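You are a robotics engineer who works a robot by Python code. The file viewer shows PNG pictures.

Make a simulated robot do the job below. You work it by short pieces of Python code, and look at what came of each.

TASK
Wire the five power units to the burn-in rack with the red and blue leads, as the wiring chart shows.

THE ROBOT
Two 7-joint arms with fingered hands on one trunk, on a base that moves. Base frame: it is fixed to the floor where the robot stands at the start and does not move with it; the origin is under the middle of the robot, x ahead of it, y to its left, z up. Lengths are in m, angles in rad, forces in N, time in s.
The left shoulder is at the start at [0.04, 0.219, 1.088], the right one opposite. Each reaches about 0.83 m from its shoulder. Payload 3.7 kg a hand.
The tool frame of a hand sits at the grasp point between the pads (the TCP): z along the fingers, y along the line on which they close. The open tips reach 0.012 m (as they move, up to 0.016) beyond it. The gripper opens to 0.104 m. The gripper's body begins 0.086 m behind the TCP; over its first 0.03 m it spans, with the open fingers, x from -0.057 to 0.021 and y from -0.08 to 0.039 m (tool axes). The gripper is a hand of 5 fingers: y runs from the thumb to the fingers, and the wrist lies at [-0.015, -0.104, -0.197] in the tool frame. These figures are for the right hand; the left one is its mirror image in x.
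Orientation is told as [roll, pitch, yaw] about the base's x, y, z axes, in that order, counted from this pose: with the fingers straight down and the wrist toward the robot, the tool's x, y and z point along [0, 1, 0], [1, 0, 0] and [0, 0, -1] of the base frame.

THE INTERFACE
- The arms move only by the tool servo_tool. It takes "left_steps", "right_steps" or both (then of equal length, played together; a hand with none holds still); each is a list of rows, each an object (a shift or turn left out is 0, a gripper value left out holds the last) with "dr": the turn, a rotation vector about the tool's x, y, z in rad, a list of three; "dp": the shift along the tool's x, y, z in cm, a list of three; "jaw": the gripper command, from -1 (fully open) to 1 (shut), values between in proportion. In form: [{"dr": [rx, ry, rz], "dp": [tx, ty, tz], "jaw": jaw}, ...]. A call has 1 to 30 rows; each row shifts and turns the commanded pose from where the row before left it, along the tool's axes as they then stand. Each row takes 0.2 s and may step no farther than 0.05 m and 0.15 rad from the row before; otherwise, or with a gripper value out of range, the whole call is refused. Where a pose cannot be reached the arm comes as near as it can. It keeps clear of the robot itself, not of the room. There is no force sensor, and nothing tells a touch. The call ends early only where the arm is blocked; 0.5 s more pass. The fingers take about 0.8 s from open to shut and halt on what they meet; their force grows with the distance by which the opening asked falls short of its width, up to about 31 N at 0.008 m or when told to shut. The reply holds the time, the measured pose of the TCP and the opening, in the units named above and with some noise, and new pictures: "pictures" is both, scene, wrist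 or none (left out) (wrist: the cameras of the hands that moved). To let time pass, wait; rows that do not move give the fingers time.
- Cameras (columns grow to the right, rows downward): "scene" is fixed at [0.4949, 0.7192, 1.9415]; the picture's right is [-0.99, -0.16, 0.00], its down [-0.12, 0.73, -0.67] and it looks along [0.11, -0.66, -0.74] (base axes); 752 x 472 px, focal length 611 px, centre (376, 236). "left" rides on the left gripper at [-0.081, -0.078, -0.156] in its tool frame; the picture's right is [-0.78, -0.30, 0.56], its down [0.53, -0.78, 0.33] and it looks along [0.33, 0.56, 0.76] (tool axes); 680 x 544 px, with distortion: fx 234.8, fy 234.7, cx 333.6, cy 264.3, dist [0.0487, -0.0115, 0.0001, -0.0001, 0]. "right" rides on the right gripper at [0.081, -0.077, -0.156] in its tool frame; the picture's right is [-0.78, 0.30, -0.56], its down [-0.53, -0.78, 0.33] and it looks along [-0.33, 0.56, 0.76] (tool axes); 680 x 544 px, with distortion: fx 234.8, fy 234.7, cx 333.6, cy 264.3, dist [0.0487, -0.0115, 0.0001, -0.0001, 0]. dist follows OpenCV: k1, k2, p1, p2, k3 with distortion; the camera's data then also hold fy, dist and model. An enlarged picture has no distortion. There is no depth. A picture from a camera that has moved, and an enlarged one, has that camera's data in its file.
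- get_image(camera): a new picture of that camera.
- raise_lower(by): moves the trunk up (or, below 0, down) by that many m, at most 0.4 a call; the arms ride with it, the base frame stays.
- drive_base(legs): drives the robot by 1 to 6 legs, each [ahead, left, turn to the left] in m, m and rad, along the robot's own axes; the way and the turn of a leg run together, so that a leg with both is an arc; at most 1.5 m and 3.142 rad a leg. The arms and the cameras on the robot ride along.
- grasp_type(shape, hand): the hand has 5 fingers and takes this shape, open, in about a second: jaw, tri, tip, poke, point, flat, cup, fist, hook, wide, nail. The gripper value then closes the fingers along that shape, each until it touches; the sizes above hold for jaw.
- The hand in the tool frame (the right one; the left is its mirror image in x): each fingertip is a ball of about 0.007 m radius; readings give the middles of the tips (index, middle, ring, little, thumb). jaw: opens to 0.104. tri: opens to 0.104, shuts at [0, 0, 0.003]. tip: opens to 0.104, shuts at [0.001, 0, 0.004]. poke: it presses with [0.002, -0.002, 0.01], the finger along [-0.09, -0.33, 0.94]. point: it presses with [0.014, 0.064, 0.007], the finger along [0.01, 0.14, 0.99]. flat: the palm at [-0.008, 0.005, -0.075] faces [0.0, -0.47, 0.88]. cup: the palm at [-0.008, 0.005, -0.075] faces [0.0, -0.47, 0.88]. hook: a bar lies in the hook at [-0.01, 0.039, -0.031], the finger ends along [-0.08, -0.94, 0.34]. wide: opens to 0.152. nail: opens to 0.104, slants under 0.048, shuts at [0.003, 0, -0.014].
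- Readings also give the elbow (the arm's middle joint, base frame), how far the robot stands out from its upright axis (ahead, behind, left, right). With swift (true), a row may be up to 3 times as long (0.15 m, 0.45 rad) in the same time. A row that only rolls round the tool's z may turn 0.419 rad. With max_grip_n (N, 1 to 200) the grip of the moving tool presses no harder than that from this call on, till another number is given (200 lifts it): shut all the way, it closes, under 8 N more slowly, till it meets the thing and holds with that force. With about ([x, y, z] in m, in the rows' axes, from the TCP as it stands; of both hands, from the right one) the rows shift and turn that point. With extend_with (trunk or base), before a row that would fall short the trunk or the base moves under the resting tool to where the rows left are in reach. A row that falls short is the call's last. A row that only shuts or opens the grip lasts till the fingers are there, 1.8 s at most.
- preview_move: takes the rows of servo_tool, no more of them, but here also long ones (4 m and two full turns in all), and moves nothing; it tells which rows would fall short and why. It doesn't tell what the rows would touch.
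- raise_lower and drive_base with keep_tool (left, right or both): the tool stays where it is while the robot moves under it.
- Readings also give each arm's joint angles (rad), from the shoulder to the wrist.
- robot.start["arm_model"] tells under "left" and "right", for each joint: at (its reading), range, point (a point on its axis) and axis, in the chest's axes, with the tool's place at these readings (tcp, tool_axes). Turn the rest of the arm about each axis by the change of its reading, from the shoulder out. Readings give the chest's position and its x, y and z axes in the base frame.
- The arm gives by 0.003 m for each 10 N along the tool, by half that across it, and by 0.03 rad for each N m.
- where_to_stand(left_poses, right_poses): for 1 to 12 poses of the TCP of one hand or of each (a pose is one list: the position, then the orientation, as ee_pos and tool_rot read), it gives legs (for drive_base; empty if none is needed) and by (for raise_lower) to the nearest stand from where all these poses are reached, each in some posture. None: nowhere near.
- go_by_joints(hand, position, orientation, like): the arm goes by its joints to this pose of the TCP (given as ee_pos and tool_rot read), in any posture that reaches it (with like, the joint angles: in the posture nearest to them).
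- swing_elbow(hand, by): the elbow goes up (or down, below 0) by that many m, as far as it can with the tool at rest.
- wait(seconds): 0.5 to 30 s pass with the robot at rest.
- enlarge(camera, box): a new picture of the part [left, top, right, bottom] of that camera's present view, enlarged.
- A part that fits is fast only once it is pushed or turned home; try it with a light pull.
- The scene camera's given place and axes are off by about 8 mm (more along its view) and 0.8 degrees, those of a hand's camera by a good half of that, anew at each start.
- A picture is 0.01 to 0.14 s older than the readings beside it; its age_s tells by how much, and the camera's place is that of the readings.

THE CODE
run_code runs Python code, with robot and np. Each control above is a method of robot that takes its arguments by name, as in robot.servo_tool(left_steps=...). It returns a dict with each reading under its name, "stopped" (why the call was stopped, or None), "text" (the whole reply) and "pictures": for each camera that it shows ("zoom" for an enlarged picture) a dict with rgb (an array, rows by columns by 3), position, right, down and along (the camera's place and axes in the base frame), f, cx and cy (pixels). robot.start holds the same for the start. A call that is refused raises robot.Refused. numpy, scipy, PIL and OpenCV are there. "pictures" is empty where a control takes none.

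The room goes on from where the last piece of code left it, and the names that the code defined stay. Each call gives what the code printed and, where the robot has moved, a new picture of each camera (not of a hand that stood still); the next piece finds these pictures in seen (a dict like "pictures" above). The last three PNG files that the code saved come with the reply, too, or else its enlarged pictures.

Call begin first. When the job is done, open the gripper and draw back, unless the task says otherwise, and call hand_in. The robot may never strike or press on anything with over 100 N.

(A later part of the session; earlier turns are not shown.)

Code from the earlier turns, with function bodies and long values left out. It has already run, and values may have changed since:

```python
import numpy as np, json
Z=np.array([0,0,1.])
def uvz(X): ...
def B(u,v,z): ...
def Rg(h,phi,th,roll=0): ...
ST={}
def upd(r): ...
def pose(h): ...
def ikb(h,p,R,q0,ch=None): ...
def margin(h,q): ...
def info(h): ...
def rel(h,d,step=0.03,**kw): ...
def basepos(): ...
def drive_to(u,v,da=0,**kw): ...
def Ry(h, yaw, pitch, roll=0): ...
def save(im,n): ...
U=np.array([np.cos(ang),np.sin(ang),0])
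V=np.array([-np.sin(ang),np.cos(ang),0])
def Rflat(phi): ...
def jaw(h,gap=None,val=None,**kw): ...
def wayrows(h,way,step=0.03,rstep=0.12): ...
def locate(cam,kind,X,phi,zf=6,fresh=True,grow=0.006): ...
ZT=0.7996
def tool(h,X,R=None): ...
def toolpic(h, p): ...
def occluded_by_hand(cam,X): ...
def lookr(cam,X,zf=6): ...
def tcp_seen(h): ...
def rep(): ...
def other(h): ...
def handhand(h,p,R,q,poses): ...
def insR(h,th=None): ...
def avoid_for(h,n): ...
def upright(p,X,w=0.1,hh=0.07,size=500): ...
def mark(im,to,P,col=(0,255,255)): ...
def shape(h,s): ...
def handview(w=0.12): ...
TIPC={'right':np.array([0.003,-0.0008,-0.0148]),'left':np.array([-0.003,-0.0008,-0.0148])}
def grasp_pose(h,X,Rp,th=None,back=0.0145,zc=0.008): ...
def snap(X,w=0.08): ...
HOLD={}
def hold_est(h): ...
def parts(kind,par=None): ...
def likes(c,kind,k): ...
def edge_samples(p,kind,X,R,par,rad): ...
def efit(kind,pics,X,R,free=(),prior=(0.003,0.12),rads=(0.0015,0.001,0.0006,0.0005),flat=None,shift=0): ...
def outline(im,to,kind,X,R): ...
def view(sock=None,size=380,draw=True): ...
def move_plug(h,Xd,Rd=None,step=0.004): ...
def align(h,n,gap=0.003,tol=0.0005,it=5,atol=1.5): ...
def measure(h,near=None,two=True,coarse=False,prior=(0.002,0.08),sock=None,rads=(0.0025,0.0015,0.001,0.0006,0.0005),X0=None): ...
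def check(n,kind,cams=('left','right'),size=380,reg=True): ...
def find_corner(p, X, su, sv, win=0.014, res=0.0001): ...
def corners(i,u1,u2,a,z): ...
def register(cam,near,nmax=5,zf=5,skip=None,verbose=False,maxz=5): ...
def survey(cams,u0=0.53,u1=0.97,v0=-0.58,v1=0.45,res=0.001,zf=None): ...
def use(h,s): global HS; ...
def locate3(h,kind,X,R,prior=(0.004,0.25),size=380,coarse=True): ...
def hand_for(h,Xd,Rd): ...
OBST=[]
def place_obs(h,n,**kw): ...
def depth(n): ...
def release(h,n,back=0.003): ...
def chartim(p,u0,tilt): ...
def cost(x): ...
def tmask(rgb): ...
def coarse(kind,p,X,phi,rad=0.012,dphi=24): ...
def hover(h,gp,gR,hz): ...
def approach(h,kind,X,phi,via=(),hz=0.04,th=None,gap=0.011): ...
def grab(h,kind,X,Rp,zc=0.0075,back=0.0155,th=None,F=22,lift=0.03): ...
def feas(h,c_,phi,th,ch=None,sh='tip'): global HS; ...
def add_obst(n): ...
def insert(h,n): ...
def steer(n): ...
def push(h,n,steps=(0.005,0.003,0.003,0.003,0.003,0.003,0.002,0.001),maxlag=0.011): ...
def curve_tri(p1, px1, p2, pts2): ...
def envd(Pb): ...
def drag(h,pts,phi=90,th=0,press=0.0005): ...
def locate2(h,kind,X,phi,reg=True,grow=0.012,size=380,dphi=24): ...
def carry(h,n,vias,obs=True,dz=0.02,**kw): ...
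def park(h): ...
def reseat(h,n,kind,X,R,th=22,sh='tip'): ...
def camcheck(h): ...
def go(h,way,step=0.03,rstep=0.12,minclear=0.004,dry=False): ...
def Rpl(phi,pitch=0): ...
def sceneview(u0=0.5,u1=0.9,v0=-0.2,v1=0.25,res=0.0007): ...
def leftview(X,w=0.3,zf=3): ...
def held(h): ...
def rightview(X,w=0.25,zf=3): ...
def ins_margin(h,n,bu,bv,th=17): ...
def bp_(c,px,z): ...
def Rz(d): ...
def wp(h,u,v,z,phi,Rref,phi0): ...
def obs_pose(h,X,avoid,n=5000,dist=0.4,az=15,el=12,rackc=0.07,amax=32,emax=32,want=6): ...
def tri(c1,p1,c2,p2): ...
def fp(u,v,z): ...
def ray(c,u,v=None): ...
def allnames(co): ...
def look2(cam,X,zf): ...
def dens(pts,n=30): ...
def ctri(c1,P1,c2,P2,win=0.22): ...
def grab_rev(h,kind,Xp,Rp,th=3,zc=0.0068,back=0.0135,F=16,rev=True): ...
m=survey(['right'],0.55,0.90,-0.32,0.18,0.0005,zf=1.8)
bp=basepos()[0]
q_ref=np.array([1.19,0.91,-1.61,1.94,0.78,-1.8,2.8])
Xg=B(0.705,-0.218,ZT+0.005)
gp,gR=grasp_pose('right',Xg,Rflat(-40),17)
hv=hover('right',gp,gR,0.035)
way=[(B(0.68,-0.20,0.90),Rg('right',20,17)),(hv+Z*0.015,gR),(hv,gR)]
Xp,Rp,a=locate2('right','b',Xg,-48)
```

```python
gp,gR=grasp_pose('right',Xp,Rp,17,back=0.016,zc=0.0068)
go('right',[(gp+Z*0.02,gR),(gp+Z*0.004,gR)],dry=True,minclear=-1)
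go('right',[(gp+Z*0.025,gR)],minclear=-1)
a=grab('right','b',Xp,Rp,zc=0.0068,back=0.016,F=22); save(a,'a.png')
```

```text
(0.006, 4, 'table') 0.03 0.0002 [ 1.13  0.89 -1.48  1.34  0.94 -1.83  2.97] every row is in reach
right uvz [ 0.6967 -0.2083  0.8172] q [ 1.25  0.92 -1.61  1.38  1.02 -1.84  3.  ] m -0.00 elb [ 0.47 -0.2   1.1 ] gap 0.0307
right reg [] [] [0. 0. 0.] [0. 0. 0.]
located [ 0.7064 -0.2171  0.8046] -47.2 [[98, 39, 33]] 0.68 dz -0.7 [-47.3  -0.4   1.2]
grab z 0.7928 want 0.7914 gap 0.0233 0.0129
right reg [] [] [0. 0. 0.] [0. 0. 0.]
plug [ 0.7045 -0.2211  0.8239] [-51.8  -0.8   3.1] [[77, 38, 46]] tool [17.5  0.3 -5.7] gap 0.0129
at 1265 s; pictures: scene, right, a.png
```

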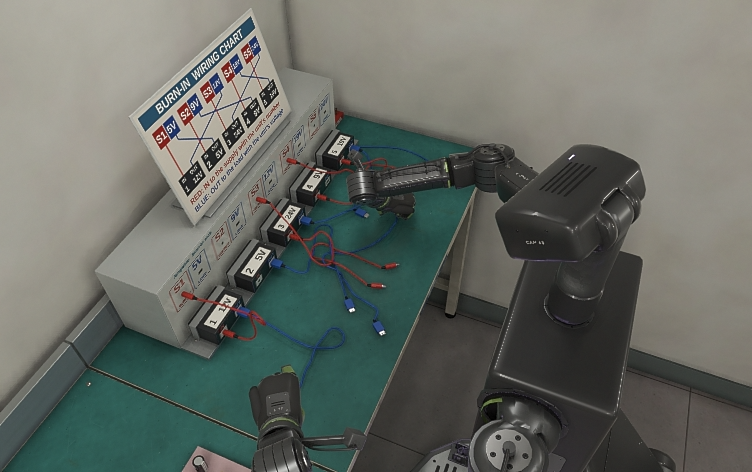

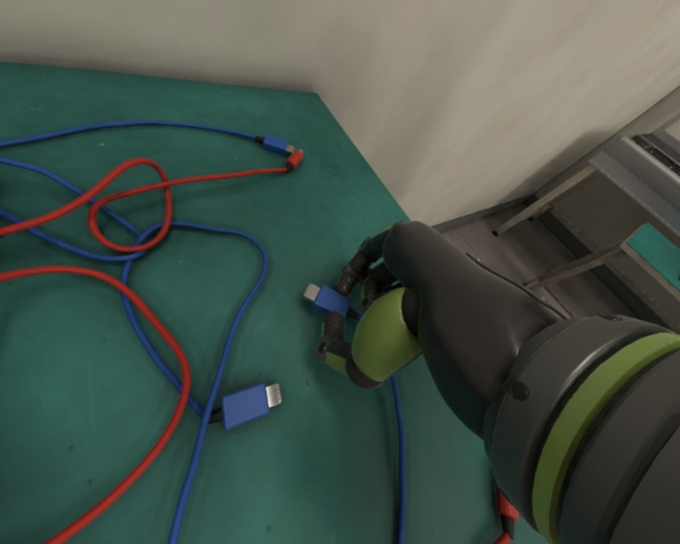

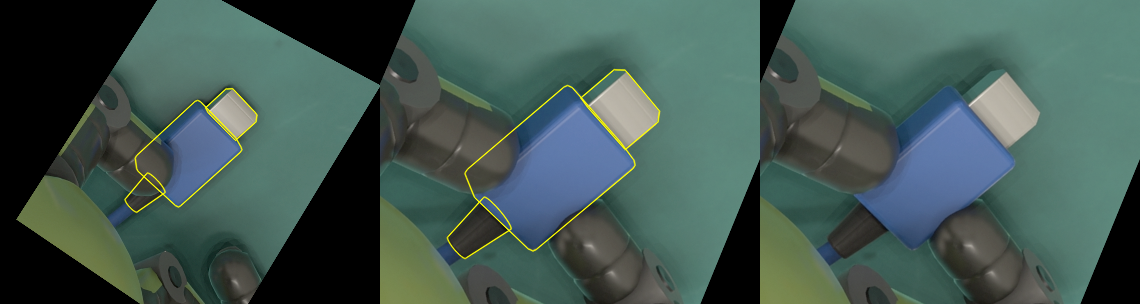

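```python
def drive_keep(u,v,keep):
    x,y,th=ST['robot x, y, heading']; T=B(u,v,0); d=np.array([T[0]-x,T[1]-y])
    leg=[float(d@[np.cos(th),np.sin(th)]),float(d@[-np.sin(th),np.cos(th)]),0.0]
    r=robot.drive_base(legs=[leg],keep_tool=keep); upd(r); print('base',basepos(),r['stopped'])
go('right',[hand_for('right',B(0.73,-0.225,0.855),Rpl(-20,0)),hand_for('right',B(0.77,-0.225,0.865),Rpl(0,0))],step=0.015)
drive_keep(0.285,0.14,'right')
info('right'); info('left')
OBST.extend([B(0.87,-0.005,0.895),B(0.82,0.0,0.865),B(0.77,0.0,0.84)])
carry('right','O4',[(0.82,-0.228,0.865,0)],dz=0.02,el=20,az=20)
```

```text
right uvz [ 0.7562 -0.2283  0.8545] q [ 1.12  1.12 -1.38  1.62  0.6  -1.47  2.2 ] m 0.54 elb [ 0.42 -0.24  1.1 ] gap 0.0124
base (array([0.2892, 0.133 ]), np.float64(0.004385792929299526)) None
right uvz [ 0.755  -0.227   0.8561] q [ 1.07  1.02 -1.39  1.98  0.56 -1.83  2.5 ] m 0.18 elb [ 0.49 -0.35  1.07] gap 0.0123
left uvz [0.6796 0.3181 0.9988] q [ 1.47  1.44 -1.51  2.29  1.72 -0.56 -0.22] m 0.23 elb [0.39 0.66 1.16] gap 0.0234
right uvz [ 0.8056 -0.2297  0.8516] q [ 1.09  0.92 -1.38  1.76  0.54 -1.75  2.41] m 0.26 elb [ 0.52 -0.32  1.08] gap 0.0123
283 12 {'env': 1636, 'hand': 57, 'obst': 45}
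observer [0.7423 0.1657 0.9803] az 20 1.52
left uvz [0.8861 0.0573 1.0058] q [ 1.33  0.48 -1.62  1.48  0.85  0.2  -0.13] m 0.88 elb [0.61 0.49 1.1 ] gap 0.0234
right uvz [ 0.8406 -0.23    0.8193] q [ 1.06  0.82 -1.38  1.57  0.5  -1.64  2.38] m 0.36 elb [ 0.53 -0.3   1.06] gap 0.0125
tip-sock [-22.8   0.7   2.6] [-0.7  2.6 -2.1] [[81, 37, 42], [45, 30, 33]] tool [19.2  0.2 -6.4] gap 0.0125
at 1277 s; pictures: scene, right, left, a.png
```

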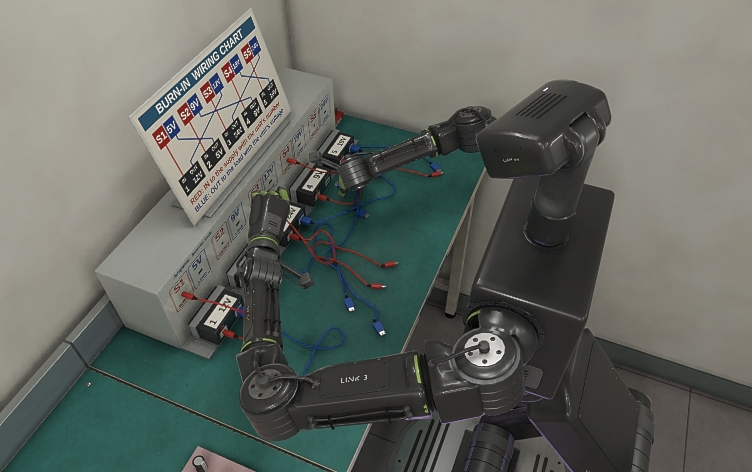

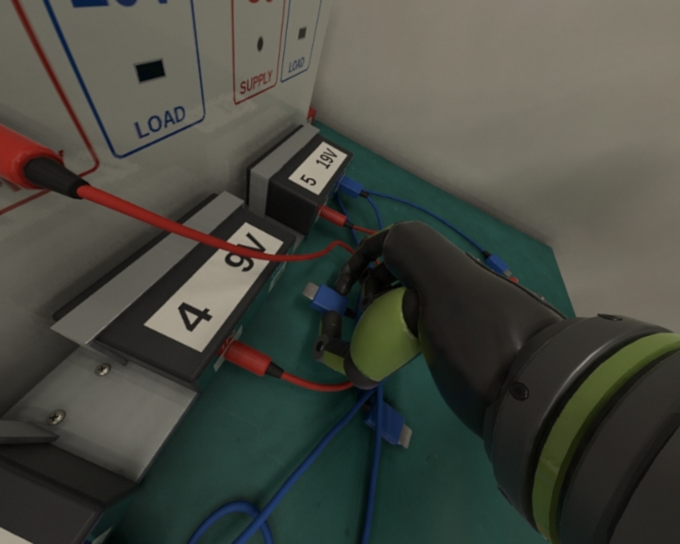

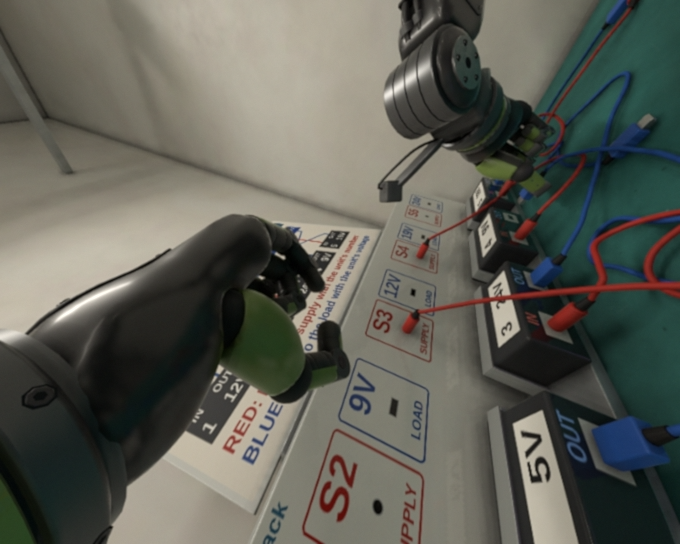

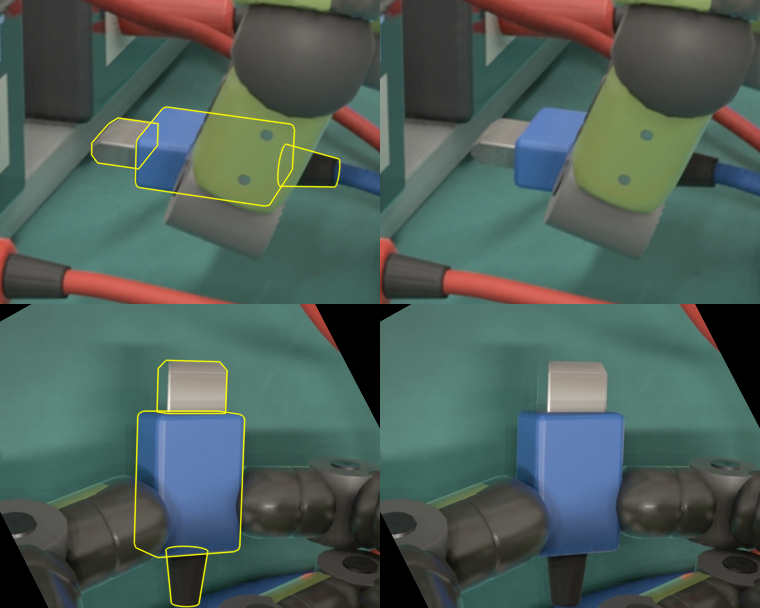

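```python
ok=insert('right','O4'); print(ok)
```

```text
tip-sock [-10.    1.5   0.6] [ 0.9  0.1 -0.8] [[79, 38, 44], [41, 25, 43]] tool [19.1 -0.2 -6.5] gap 0.0125
tip-sock [-3.8  0.5 -0.3] [ 2.4 -0.6  0.3] [[78, 33, 44], [40, 20, 42]] tool [18.5 -0.5 -6. ] gap 0.0122
tip-sock [-2.6 -0.3 -0.5] [ 0.5 -0.   0.2] [[76, 13, 44], [36, 20, 44]] tool [18.4 -0.5 -5.8] gap 0.0122
tip-sock [-3.2  0.4  0. ] [ 0.5 -0.   0.3] [[76, 16, 44], [35, 25, 44]] tool [18.4 -0.5 -5.9] gap 0.0121
tip-sock [0.9 0.1 0.2] [1.6 0.6 0.3] [[73, 10, 44], [37, 14, 47]] tool [18.3 -0.8 -6.1] gap 0.0121
tip-sock [2.6 0.6 0.1] [1.4 1.1 0. ] [[76, 9, 44], [44, 5, 46]] tool [17.4 -0.7 -6.1] gap 0.0115
tip-sock [3.4 0.5 0.2] [ 4.3  2.1 -0. ] [[71, 7, 42], [43, 13, 46]] tool [16.9 -1.5 -6.5] gap 0.0109
tip-sock [ 4.8  0.2 -0. ] [ 3.4  0.1 -0.7] [[75, 3, 44], [46, 4, 47]] tool [15.8 -0.6 -6.1] gap 0.0109
tip-sock [5.2 0.5 0.1] [ 4.7  0.2 -0.9] [[72, 7, 39], [46, 4, 47]] tool [15.  -1.  -6.4] gap 0.0109
tip-sock [8.7 0.6 0.1] [ 1.9 -0.2 -0.1] [[56, 0, 42], [48, 1, 46]] tool [14.8 -0.2 -6.6] gap 0.0109
tip-sock [9.3 0.6 0.2] [ 1.2  0.5 -0.4] [[53, 3, 44], [47, 1, 45]] tool [14.8  0.  -6.9] gap 0.0109
home; lag 8.1
inserted True
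check O4 front-face [-0.2  0.5  0.2] [-0.7 -0.2 -1.4] [[140, 0, 41], [119, 7, 48]]
True
at 1292 s; pictures: scene, right, a.png, b.png
```

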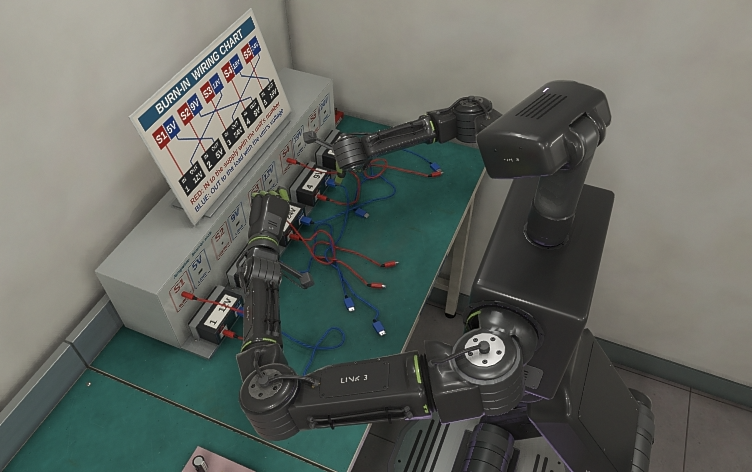

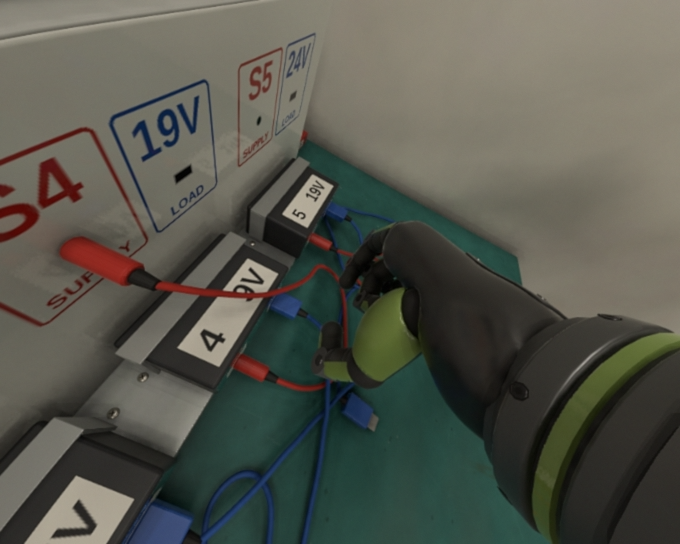

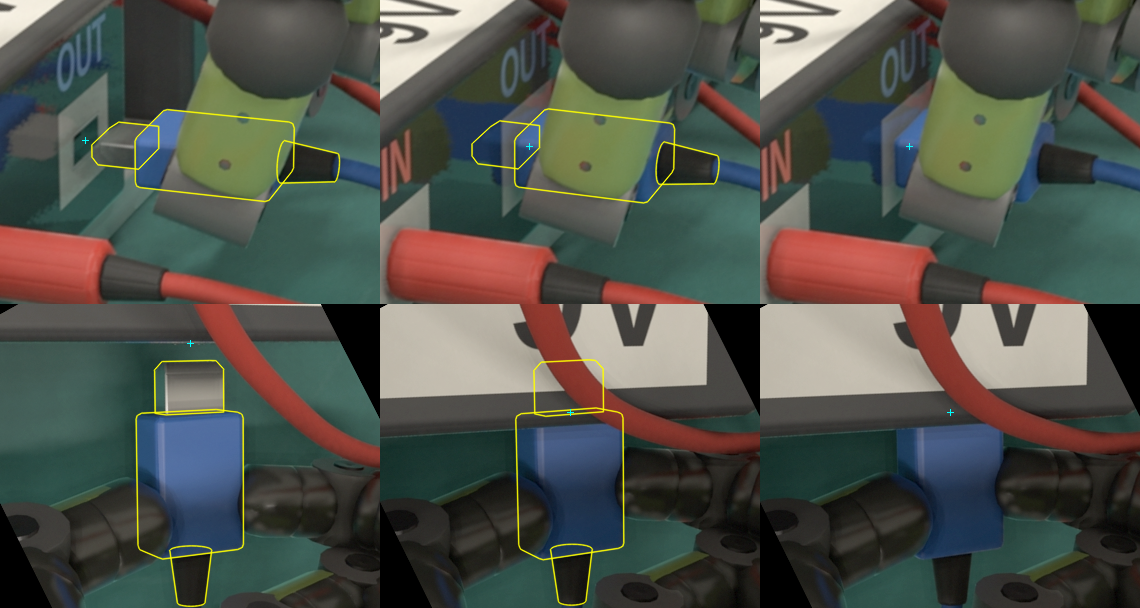

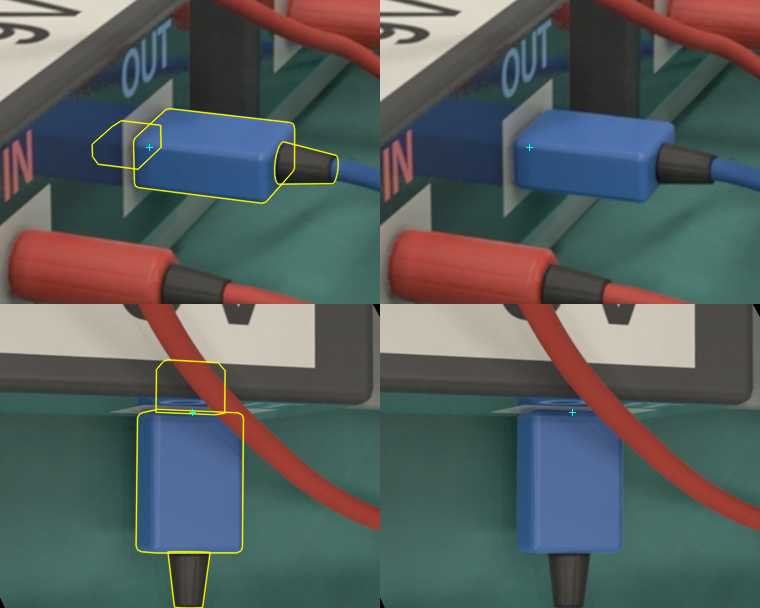

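```python
p,R=pose('left')
go('left',[(p-U*0.10+V*0.05+Z*0.02,R),(B(0.68,0.30,1.0),Ry('left',-55,20))])
p,R=pose('right'); print(uvz(p))
go('right',[(B(0.81,-0.23,0.93),Rg('right',5,17)),(B(0.72,-0.20,0.99),Ry('right',15,5))])
m=survey(['right'],0.53,0.90,-0.28,0.22,0.0005,zf=1.8); save(m,'a.png')
save(leftview(B(0.75,0.0,0.82),0.28,3.5),'b.png')
```

```text
left uvz [0.6793 0.2976 0.9987] q [ 1.14  1.37 -1.18  2.31  1.56 -0.62 -0.08] m 0.20 elb [0.4  0.66 1.14] gap 0.0234
[ 0.842  -0.2245  0.8751]
right uvz [ 0.7206 -0.2013  0.9888] q [ 1.25  1.55 -1.22  2.16  1.28 -0.92  0.46] m 0.35 elb [ 0.35 -0.4   1.17] gap 0.0298
at 1301 s; pictures: scene, right, left, a.png, b.png
```

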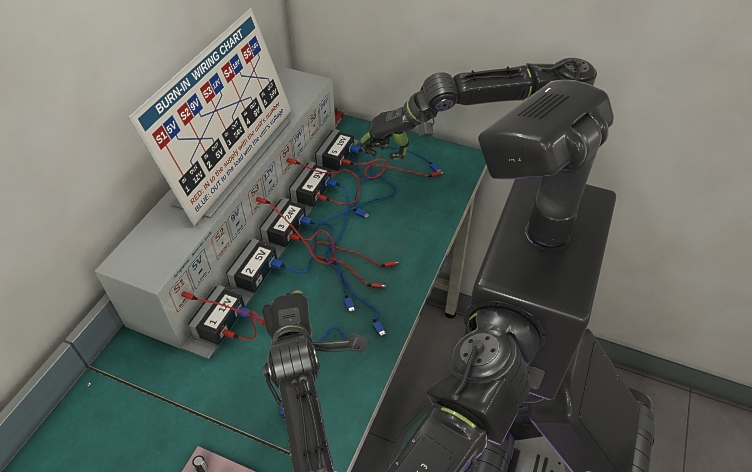

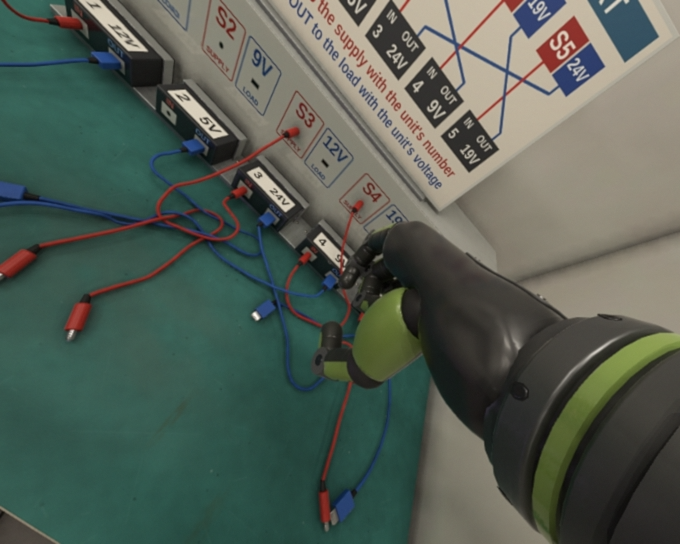

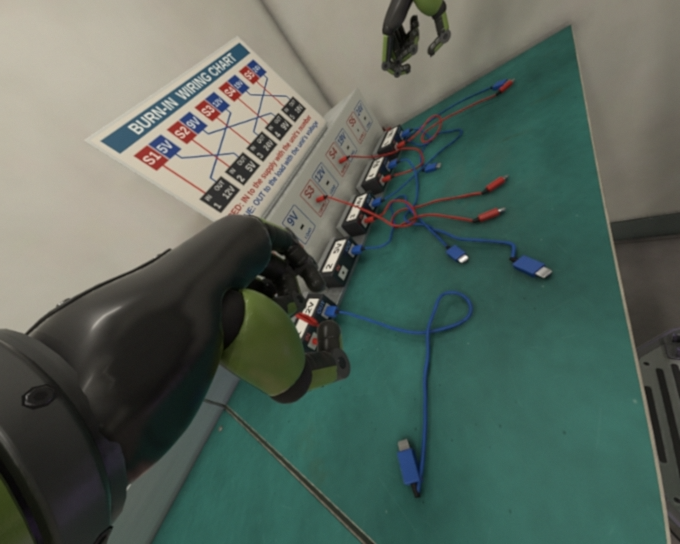

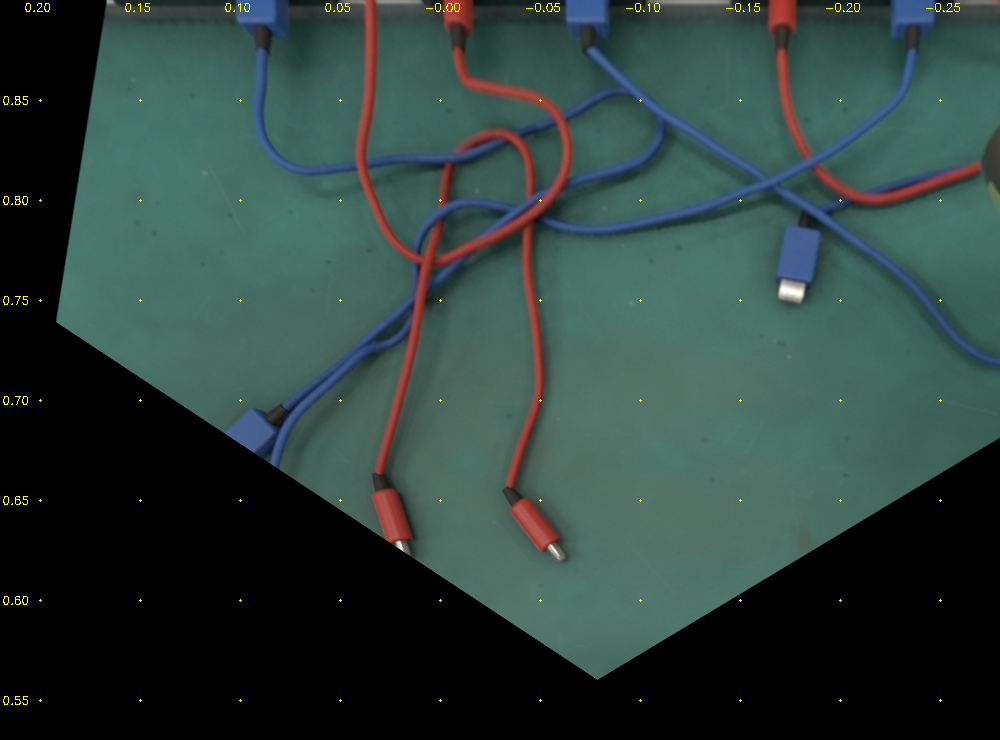

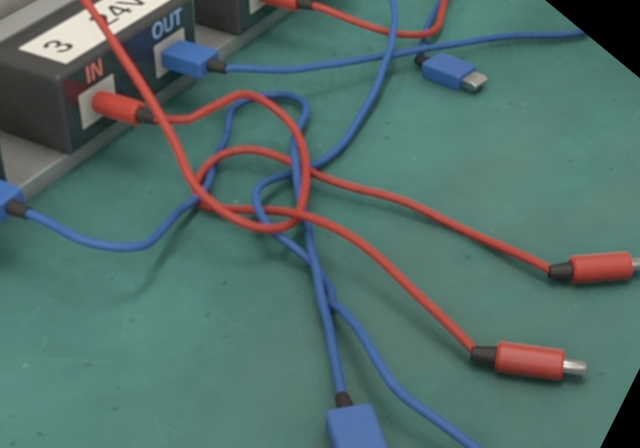

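```python
go('right',[(B(0.70,-0.06,0.95),Rg('right',110,0))])
drag('right',[(0.670,-0.018),(0.674,-0.07),(0.682,-0.125)],phi=120)
drag('right',[(0.645,0.048),(0.642,0.01),(0.645,-0.03)],phi=120)
go('right',[(B(0.70,-0.14,0.98),Ry('right',25,8))])
use('right','tip'); jaw('right',0.030)
m=survey(['right'],0.53,0.85,-0.2,0.22,0.0005,zf=1.9); save(m,'a.png')
save(leftview(B(0.68,0.05,0.81),0.22,4),'b.png')
```

```text
right uvz [ 0.698  -0.0599  0.9503] q [ 1.31  1.17 -1.35  2.33  0.99 -1.19  0.88] m 0.18 elb [ 0.47 -0.37  1.13] gap 0.0298
right uvz [ 0.6743 -0.0179  0.8249] q [ 1.    1.05 -1.49  2.25  0.6  -0.97  0.89] m 0.26 elb [ 0.48 -0.35  1.08] gap 0.0001
[0.0031 0.0012 0.0035]
[-0.0001 -0.0008  0.0023]
right uvz [0.6469 0.0476 0.8242] q [ 1.01  0.84 -1.57  2.3   0.46 -1.18  1.1 ] m 0.21 elb [ 0.52 -0.3   1.05] gap 0.0001
[ 0.0028 -0.0002  0.0021]
[ 0.0017 -0.0026  0.0016]
right uvz [ 0.7014 -0.1428  0.9781] q [ 1.31  1.53 -1.34  2.29  1.24 -0.81  0.44] m 0.23 elb [ 0.36 -0.4   1.16] gap 0.0001
at 1326 s; pictures: scene, right, a.png, b.png
```

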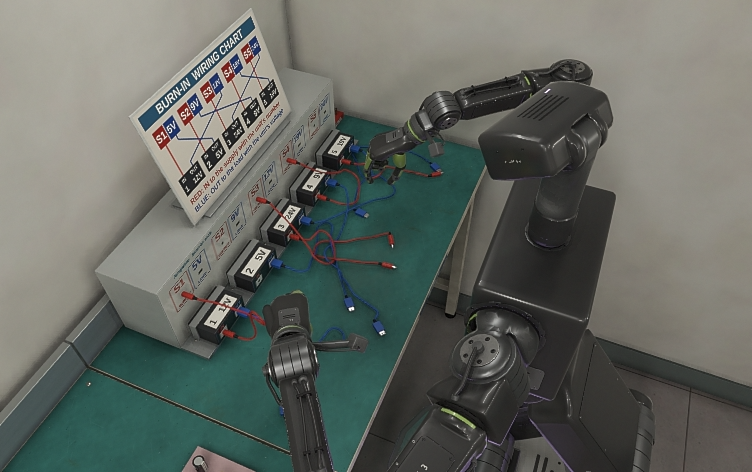

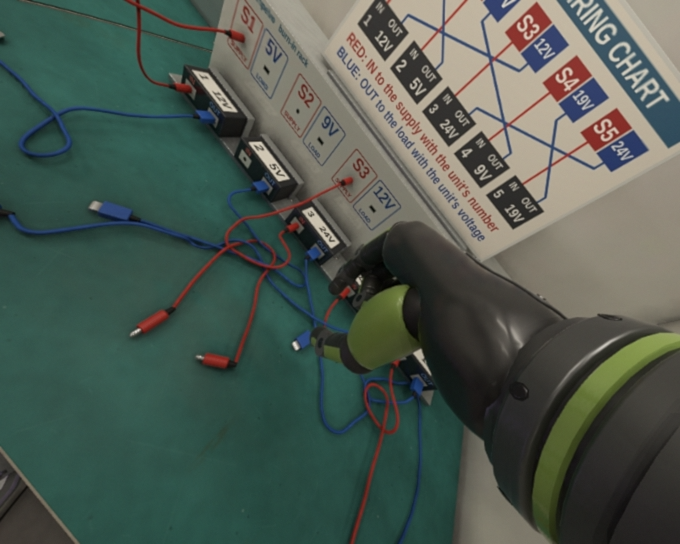

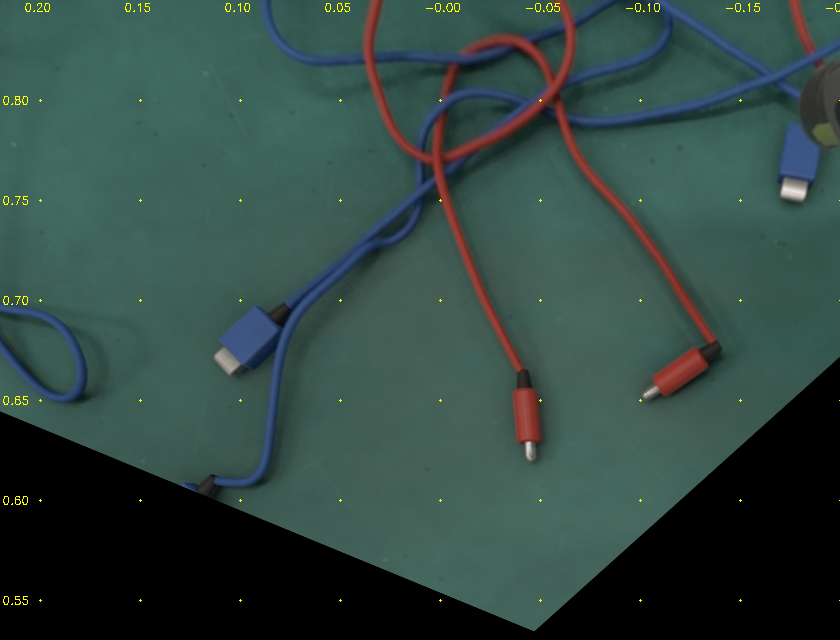

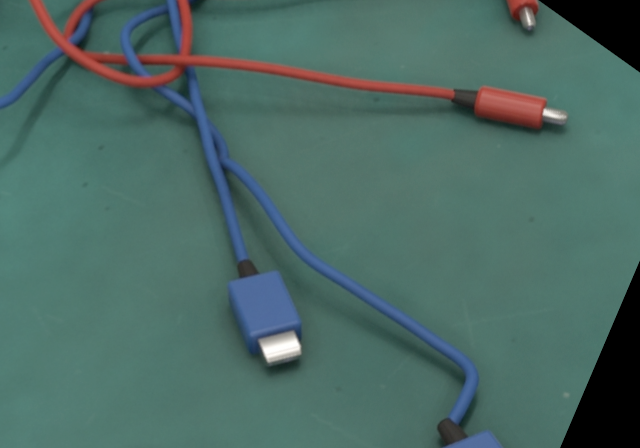

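```python
Xg=B(0.673,0.103,ZT+0.005)
gp,gR=grasp_pose('right',Xg,Rflat(135),3); hv=hover('right',gp,gR,0.045)
go('right',[(B(0.69,0.02,0.93),Rg('right',130,3)),(hv,gR)])
Xp,Rp,a=locate2('right','b',Xg,135); save(a,'a.png')
```

```text
right uvz [0.6537 0.0916 0.8541] q [ 1.15  0.78 -1.55  2.24  0.74 -1.03  0.83] m 0.27 elb [ 0.55 -0.29  1.07] gap 0.0318
located [0.672  0.1019 0.8046] 132.9 [[129, 12, 29]] 0.82 dz 0.1 [132.9   0.   -0.7]
at 1329 s; pictures: scene, right, a.png
```

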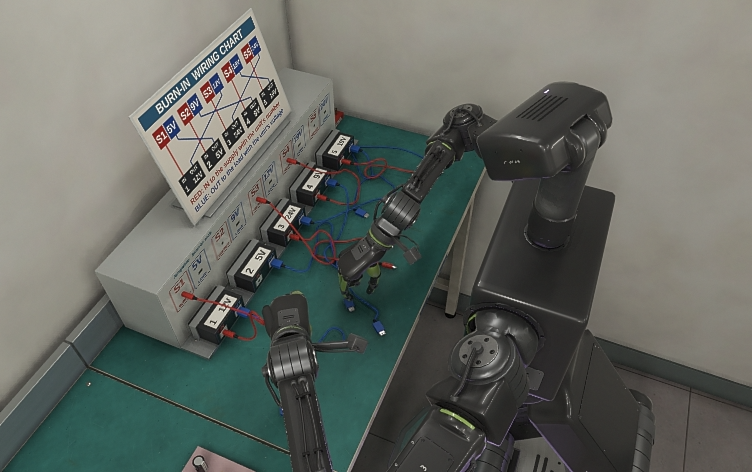

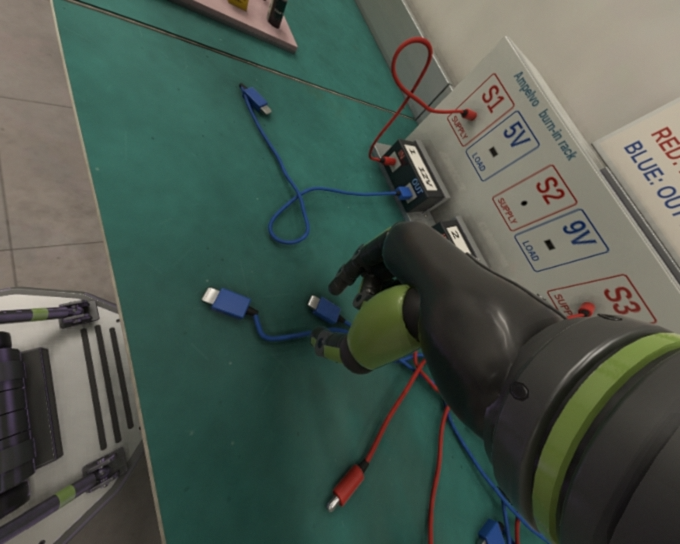

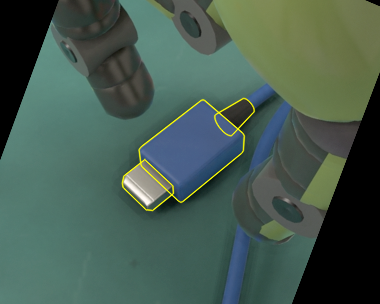

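```python
h='right'; jaw(h,0.028)
R=Rg(h,133,3); c_=Xp+Rp@np.array([-0.012,0,0]); c_[2]=ZT+0.0075
ps,Rs=tcp_seen(h); pr,Rr=pose(h); off=ps-pr
p=c_-R@TIPC[h]-off
sh_=R@np.array([0,0.013,0])+Rp@np.array([0.004,0,0])
go(h,[(p+sh_+Z*0.04,R),(p+sh_+Z*0.0125,R)],step=0.01,minclear=-1)
go(h,[(p+Z*0.0125,R),(p,R)],step=0.005,minclear=-1)
save(robot.enlarge(camera='right',box=[270,255,390,375])['pictures']['zoom']['rgb'],'a.png')
save(leftview(B(0.675,0.085,0.81),0.12,6),'b.png')
```

```text
right uvz [0.6891 0.1048 0.825 ] q [ 1.11  0.69 -1.57  2.06  0.71 -0.97  0.81] m 0.45 elb [ 0.56 -0.27  1.05] gap 0.0275
right uvz [0.6826 0.0928 0.8126] q [ 1.08  0.73 -1.57  2.07  0.69 -0.92  0.79] m 0.44 elb [ 0.55 -0.28  1.05] gap 0.0282
at 1333 s; pictures: scene, right, a.png, b.png
```

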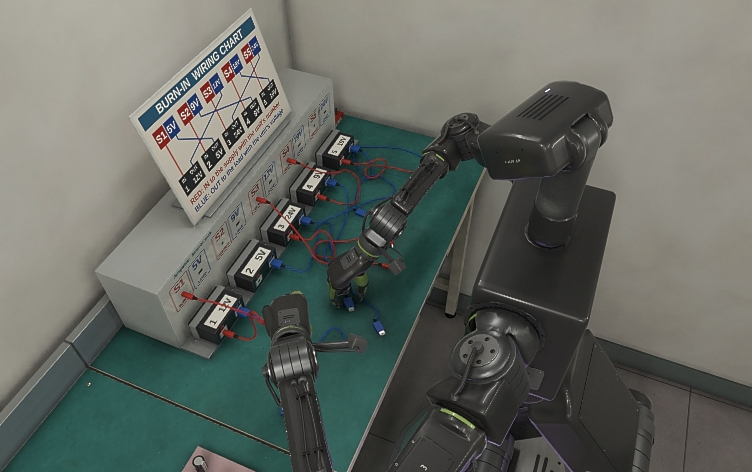

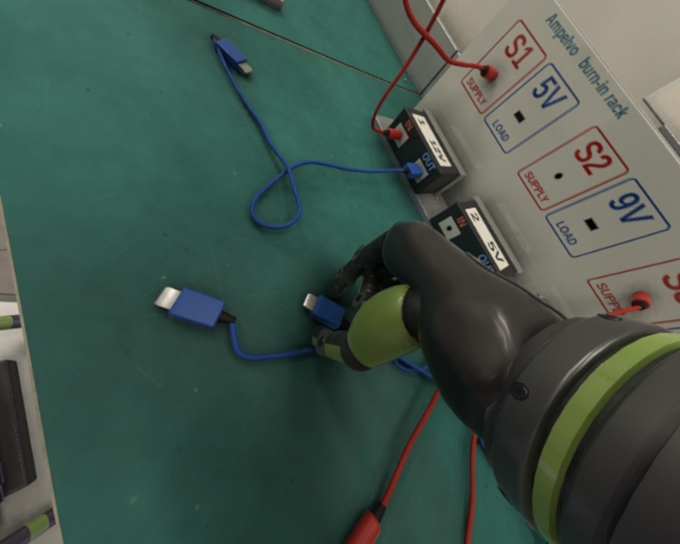

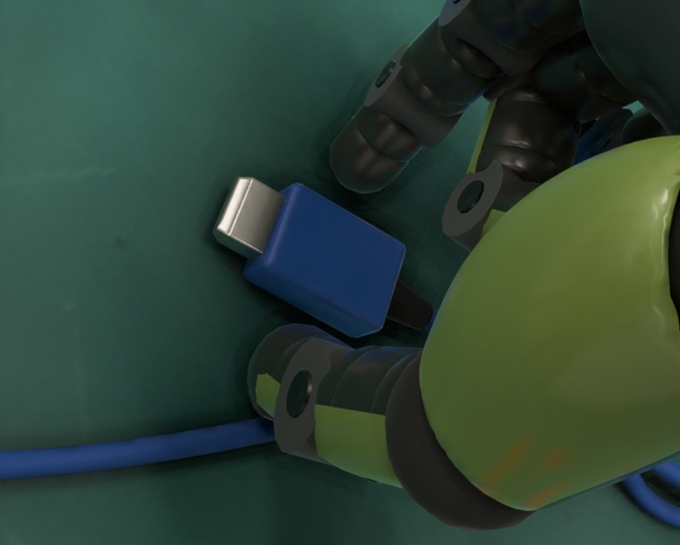

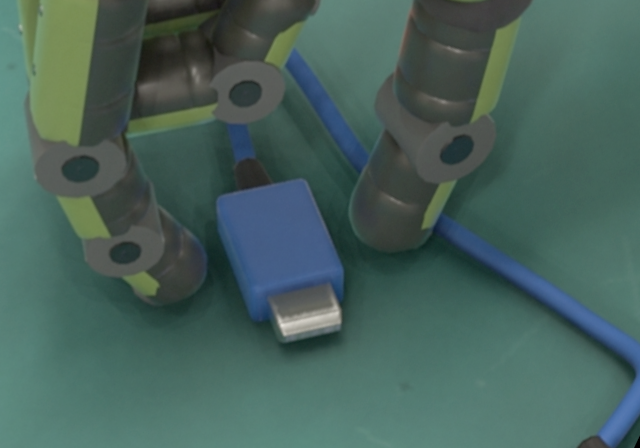

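```python
jaw(h,val=1,max_grip_n=6); g0=ST['right_finger_gap']
pp,RR=pose(h); HOLD[h]=('b',RR.T@(Xp-off-pp),RR.T@Rp)
rel(h,[0,0,0.01],step=0.005); jaw(h,val=1,max_grip_n=12); print(g0,ST['right_finger_gap'])
go(h,[hand_for(h,B(0.675,0.10,0.855),Rpl(135,0)),hand_for(h,B(0.645,0.05,0.865),Rpl(160,0)),hand_for(h,B(0.628,0.018,0.835),Rpl(175,0)),hand_for(h,B(0.625,0.017,0.815),Rpl(175,0))],step=0.012)
save(leftview(B(0.68,0.04,0.81),0.22,4),'b.png')
```

```text
0.0158 0.01
right uvz [0.6371 0.0171 0.8221] q [ 1.2   0.97 -1.66  2.02  1.6  -0.76 -0.57] m 0.49 elb [ 0.51 -0.34  1.1 ] gap 0.0095
at 1340 s; pictures: scene, right, b.png
```

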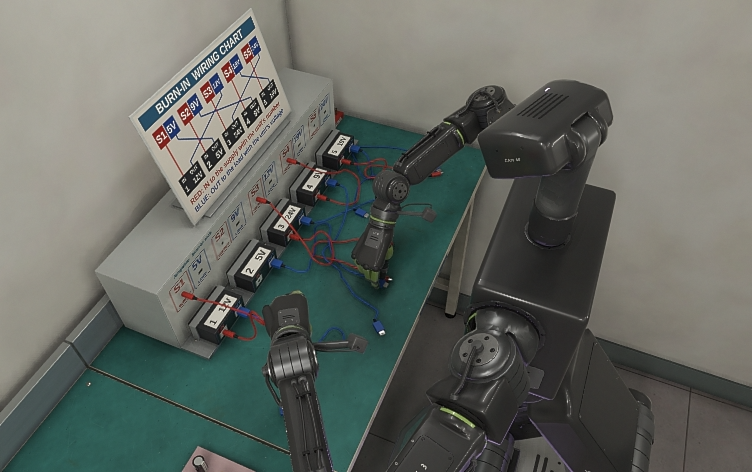

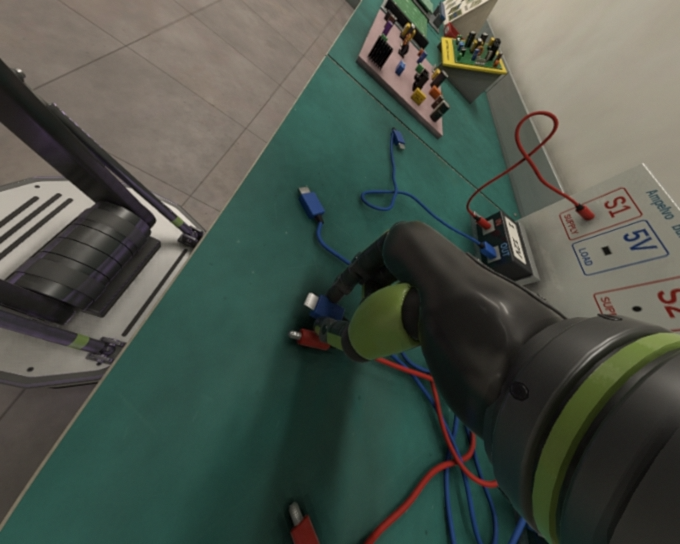

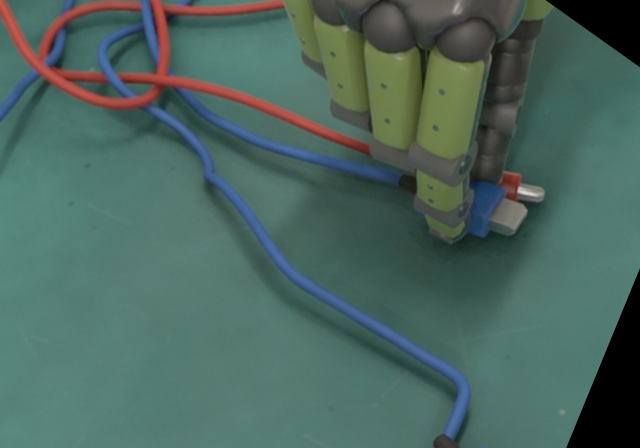

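```python
go(h,[hand_for(h,B(0.627,0.039,0.816),Rpl(168,0)),hand_for(h,B(0.627,0.039,0.808),Rpl(168,0))],step=0.006,minclear=-1)
jaw(h,0.028); HOLD.pop(h)
rel(h,[0,0,0.025],step=0.01); rel(h,[0,0,0.05])
go('right',[(B(0.68,-0.10,0.98),Ry('right',35,8))])
use('right','nail'); jaw('right',0.029)
m=survey(['right'],0.53,0.85,-0.2,0.22,0.0005,zf=1.9); save(m,'a.png')
save(leftview(B(0.68,0.05,0.81),0.25,3.5),'b.png')
```

```text
right uvz [0.6394 0.0399 0.8174] q [ 1.23  0.93 -1.7   2.06  1.42 -0.69 -0.28] m 0.46 elb [ 0.52 -0.32  1.1 ] gap 0.0095
right uvz [ 0.6797 -0.0981  0.9792] q [ 1.43  1.48 -1.44  2.35  1.31 -0.82  0.36] m 0.17 elb [ 0.38 -0.39  1.16] gap 0.0265
at 1350 s; pictures: scene, right, a.png, b.png
```

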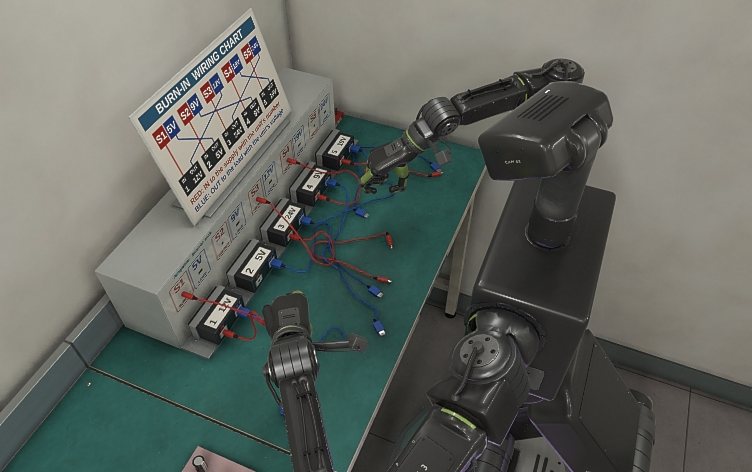

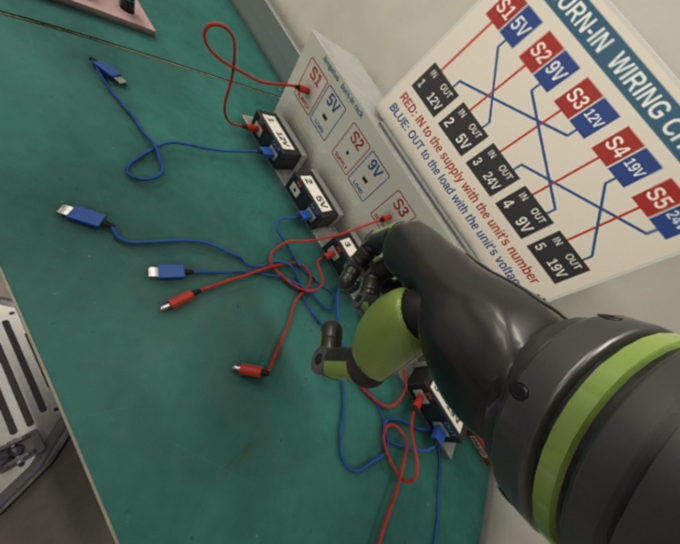

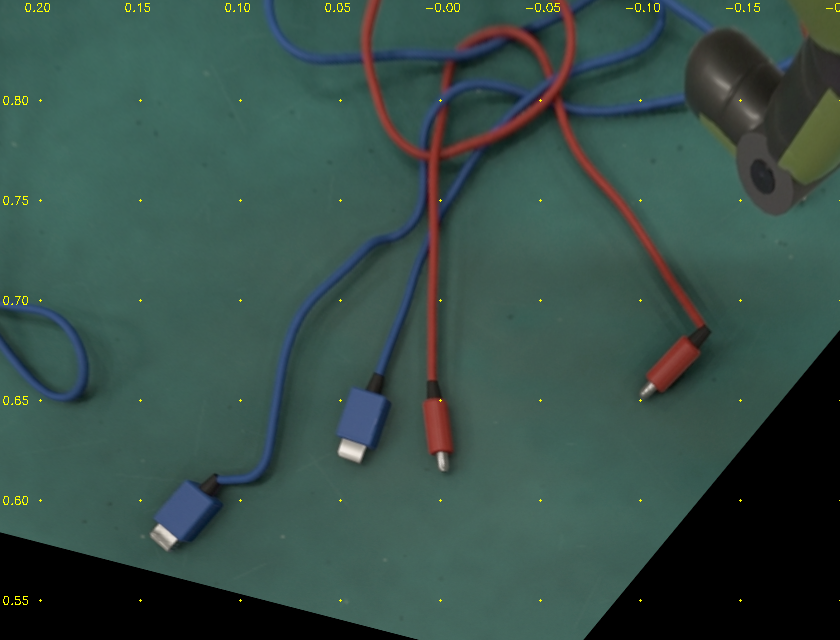

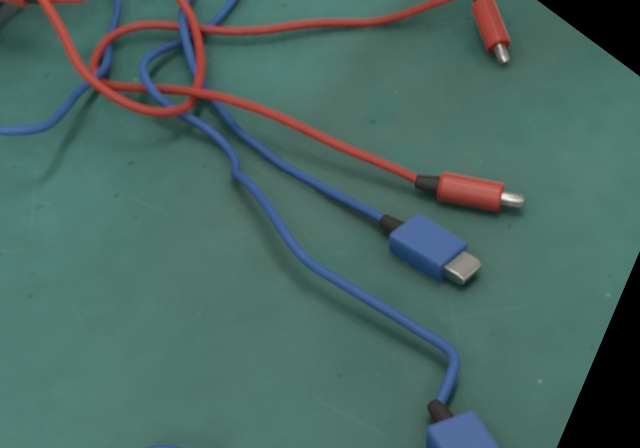

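```python
drive_to(0.22,0.26)
Xg=B(0.585,0.135,ZT+0.005)
gp,gR=grasp_pose('right',Xg,Rflat(138),17); hv=hover('right',gp,gR,0.035)
go('right',[(B(0.61,0.08,0.92),Rg('right',135,17)),(hv+Z*0.02,gR),(hv,gR)])
Xp,Rp,a=locate2('right','b',Xg,138); save(a,'a.png')
```

```text
base (array([0.2186, 0.2614]), np.float64(0.009385792929299502))
right uvz [0.5784 0.1187 0.8278] q [ 1.14  1.13 -1.62  2.08  1.41 -0.6   0.13] m 0.43 elb [ 0.4  -0.24  1.1 ] gap 0.029
located [0.5845 0.1338 0.8046] 138.8 [[132, 26, 28]] 0.89 dz 0.3 [139.    0.4  -0.5]
at 1354 s; pictures: scene, right, left, a.png
```

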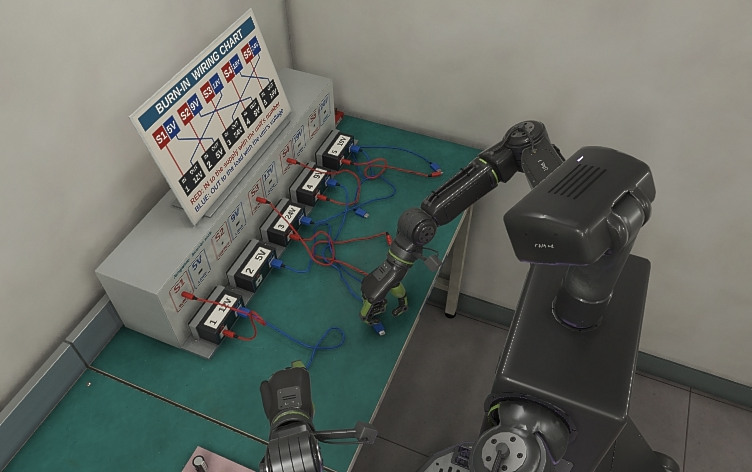

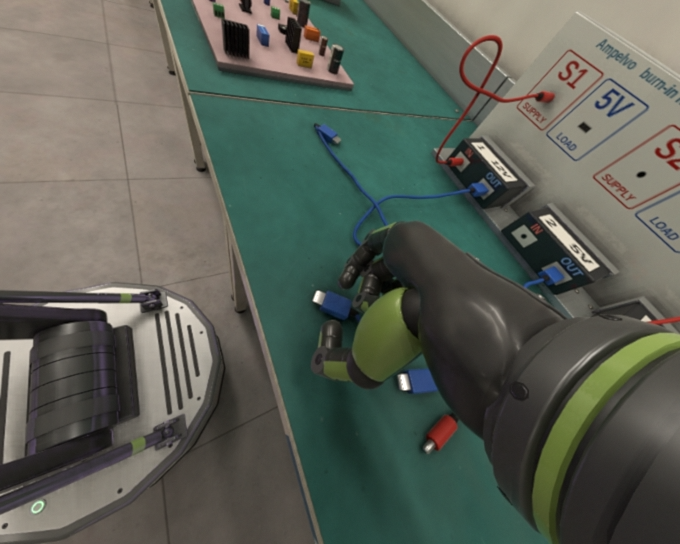

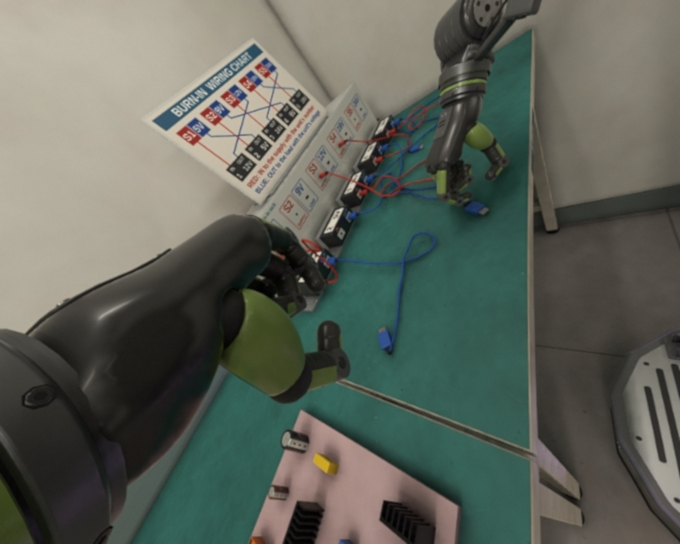

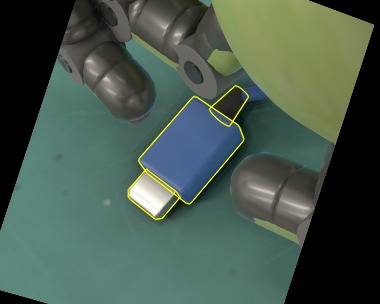

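```python
a=grab('right','b',Xp,Rp,zc=0.0068,back=0.016,F=22); save(a,'c.png')
assert 0.009<ST['right_finger_gap']<0.0138
go('right',[hand_for('right',B(0.63,0.16,0.875),Rpl(115,0)),hand_for('right',B(0.72,0.185,0.90),Rpl(75,0)),hand_for('right',B(0.81,0.15,0.925),Rpl(30,0))],step=0.018)
drive_keep(0.28,0.26,'right')
save(leftview(B(0.78,0.05,0.85),0.3,4),'b.png')
```

```text
located [0.5845 0.134  0.8046] 139.0 [[106, 32, 23]] 0.87 dz -0.4 [138.8  -0.5   0.5]
grab z 0.7932 want 0.7914 gap 0.0135 0.0119
plug [0.5837 0.1344 0.8314] [138.5  -1.2   5.1] [[83, 23, 37]] tool [17.7 -0.9 -5.3] gap 0.0119
right uvz [0.7958 0.1427 0.9151] q [ 1.13  0.37 -1.24  1.63  0.36 -1.89  2.08] m 0.12 elb [ 0.54 -0.05  1.05] gap 0.0118
base (array([0.2813, 0.2586]), np.float64(0.005385792929299527)) None
at 1367 s; pictures: scene, right, left, c.png, b.png
```

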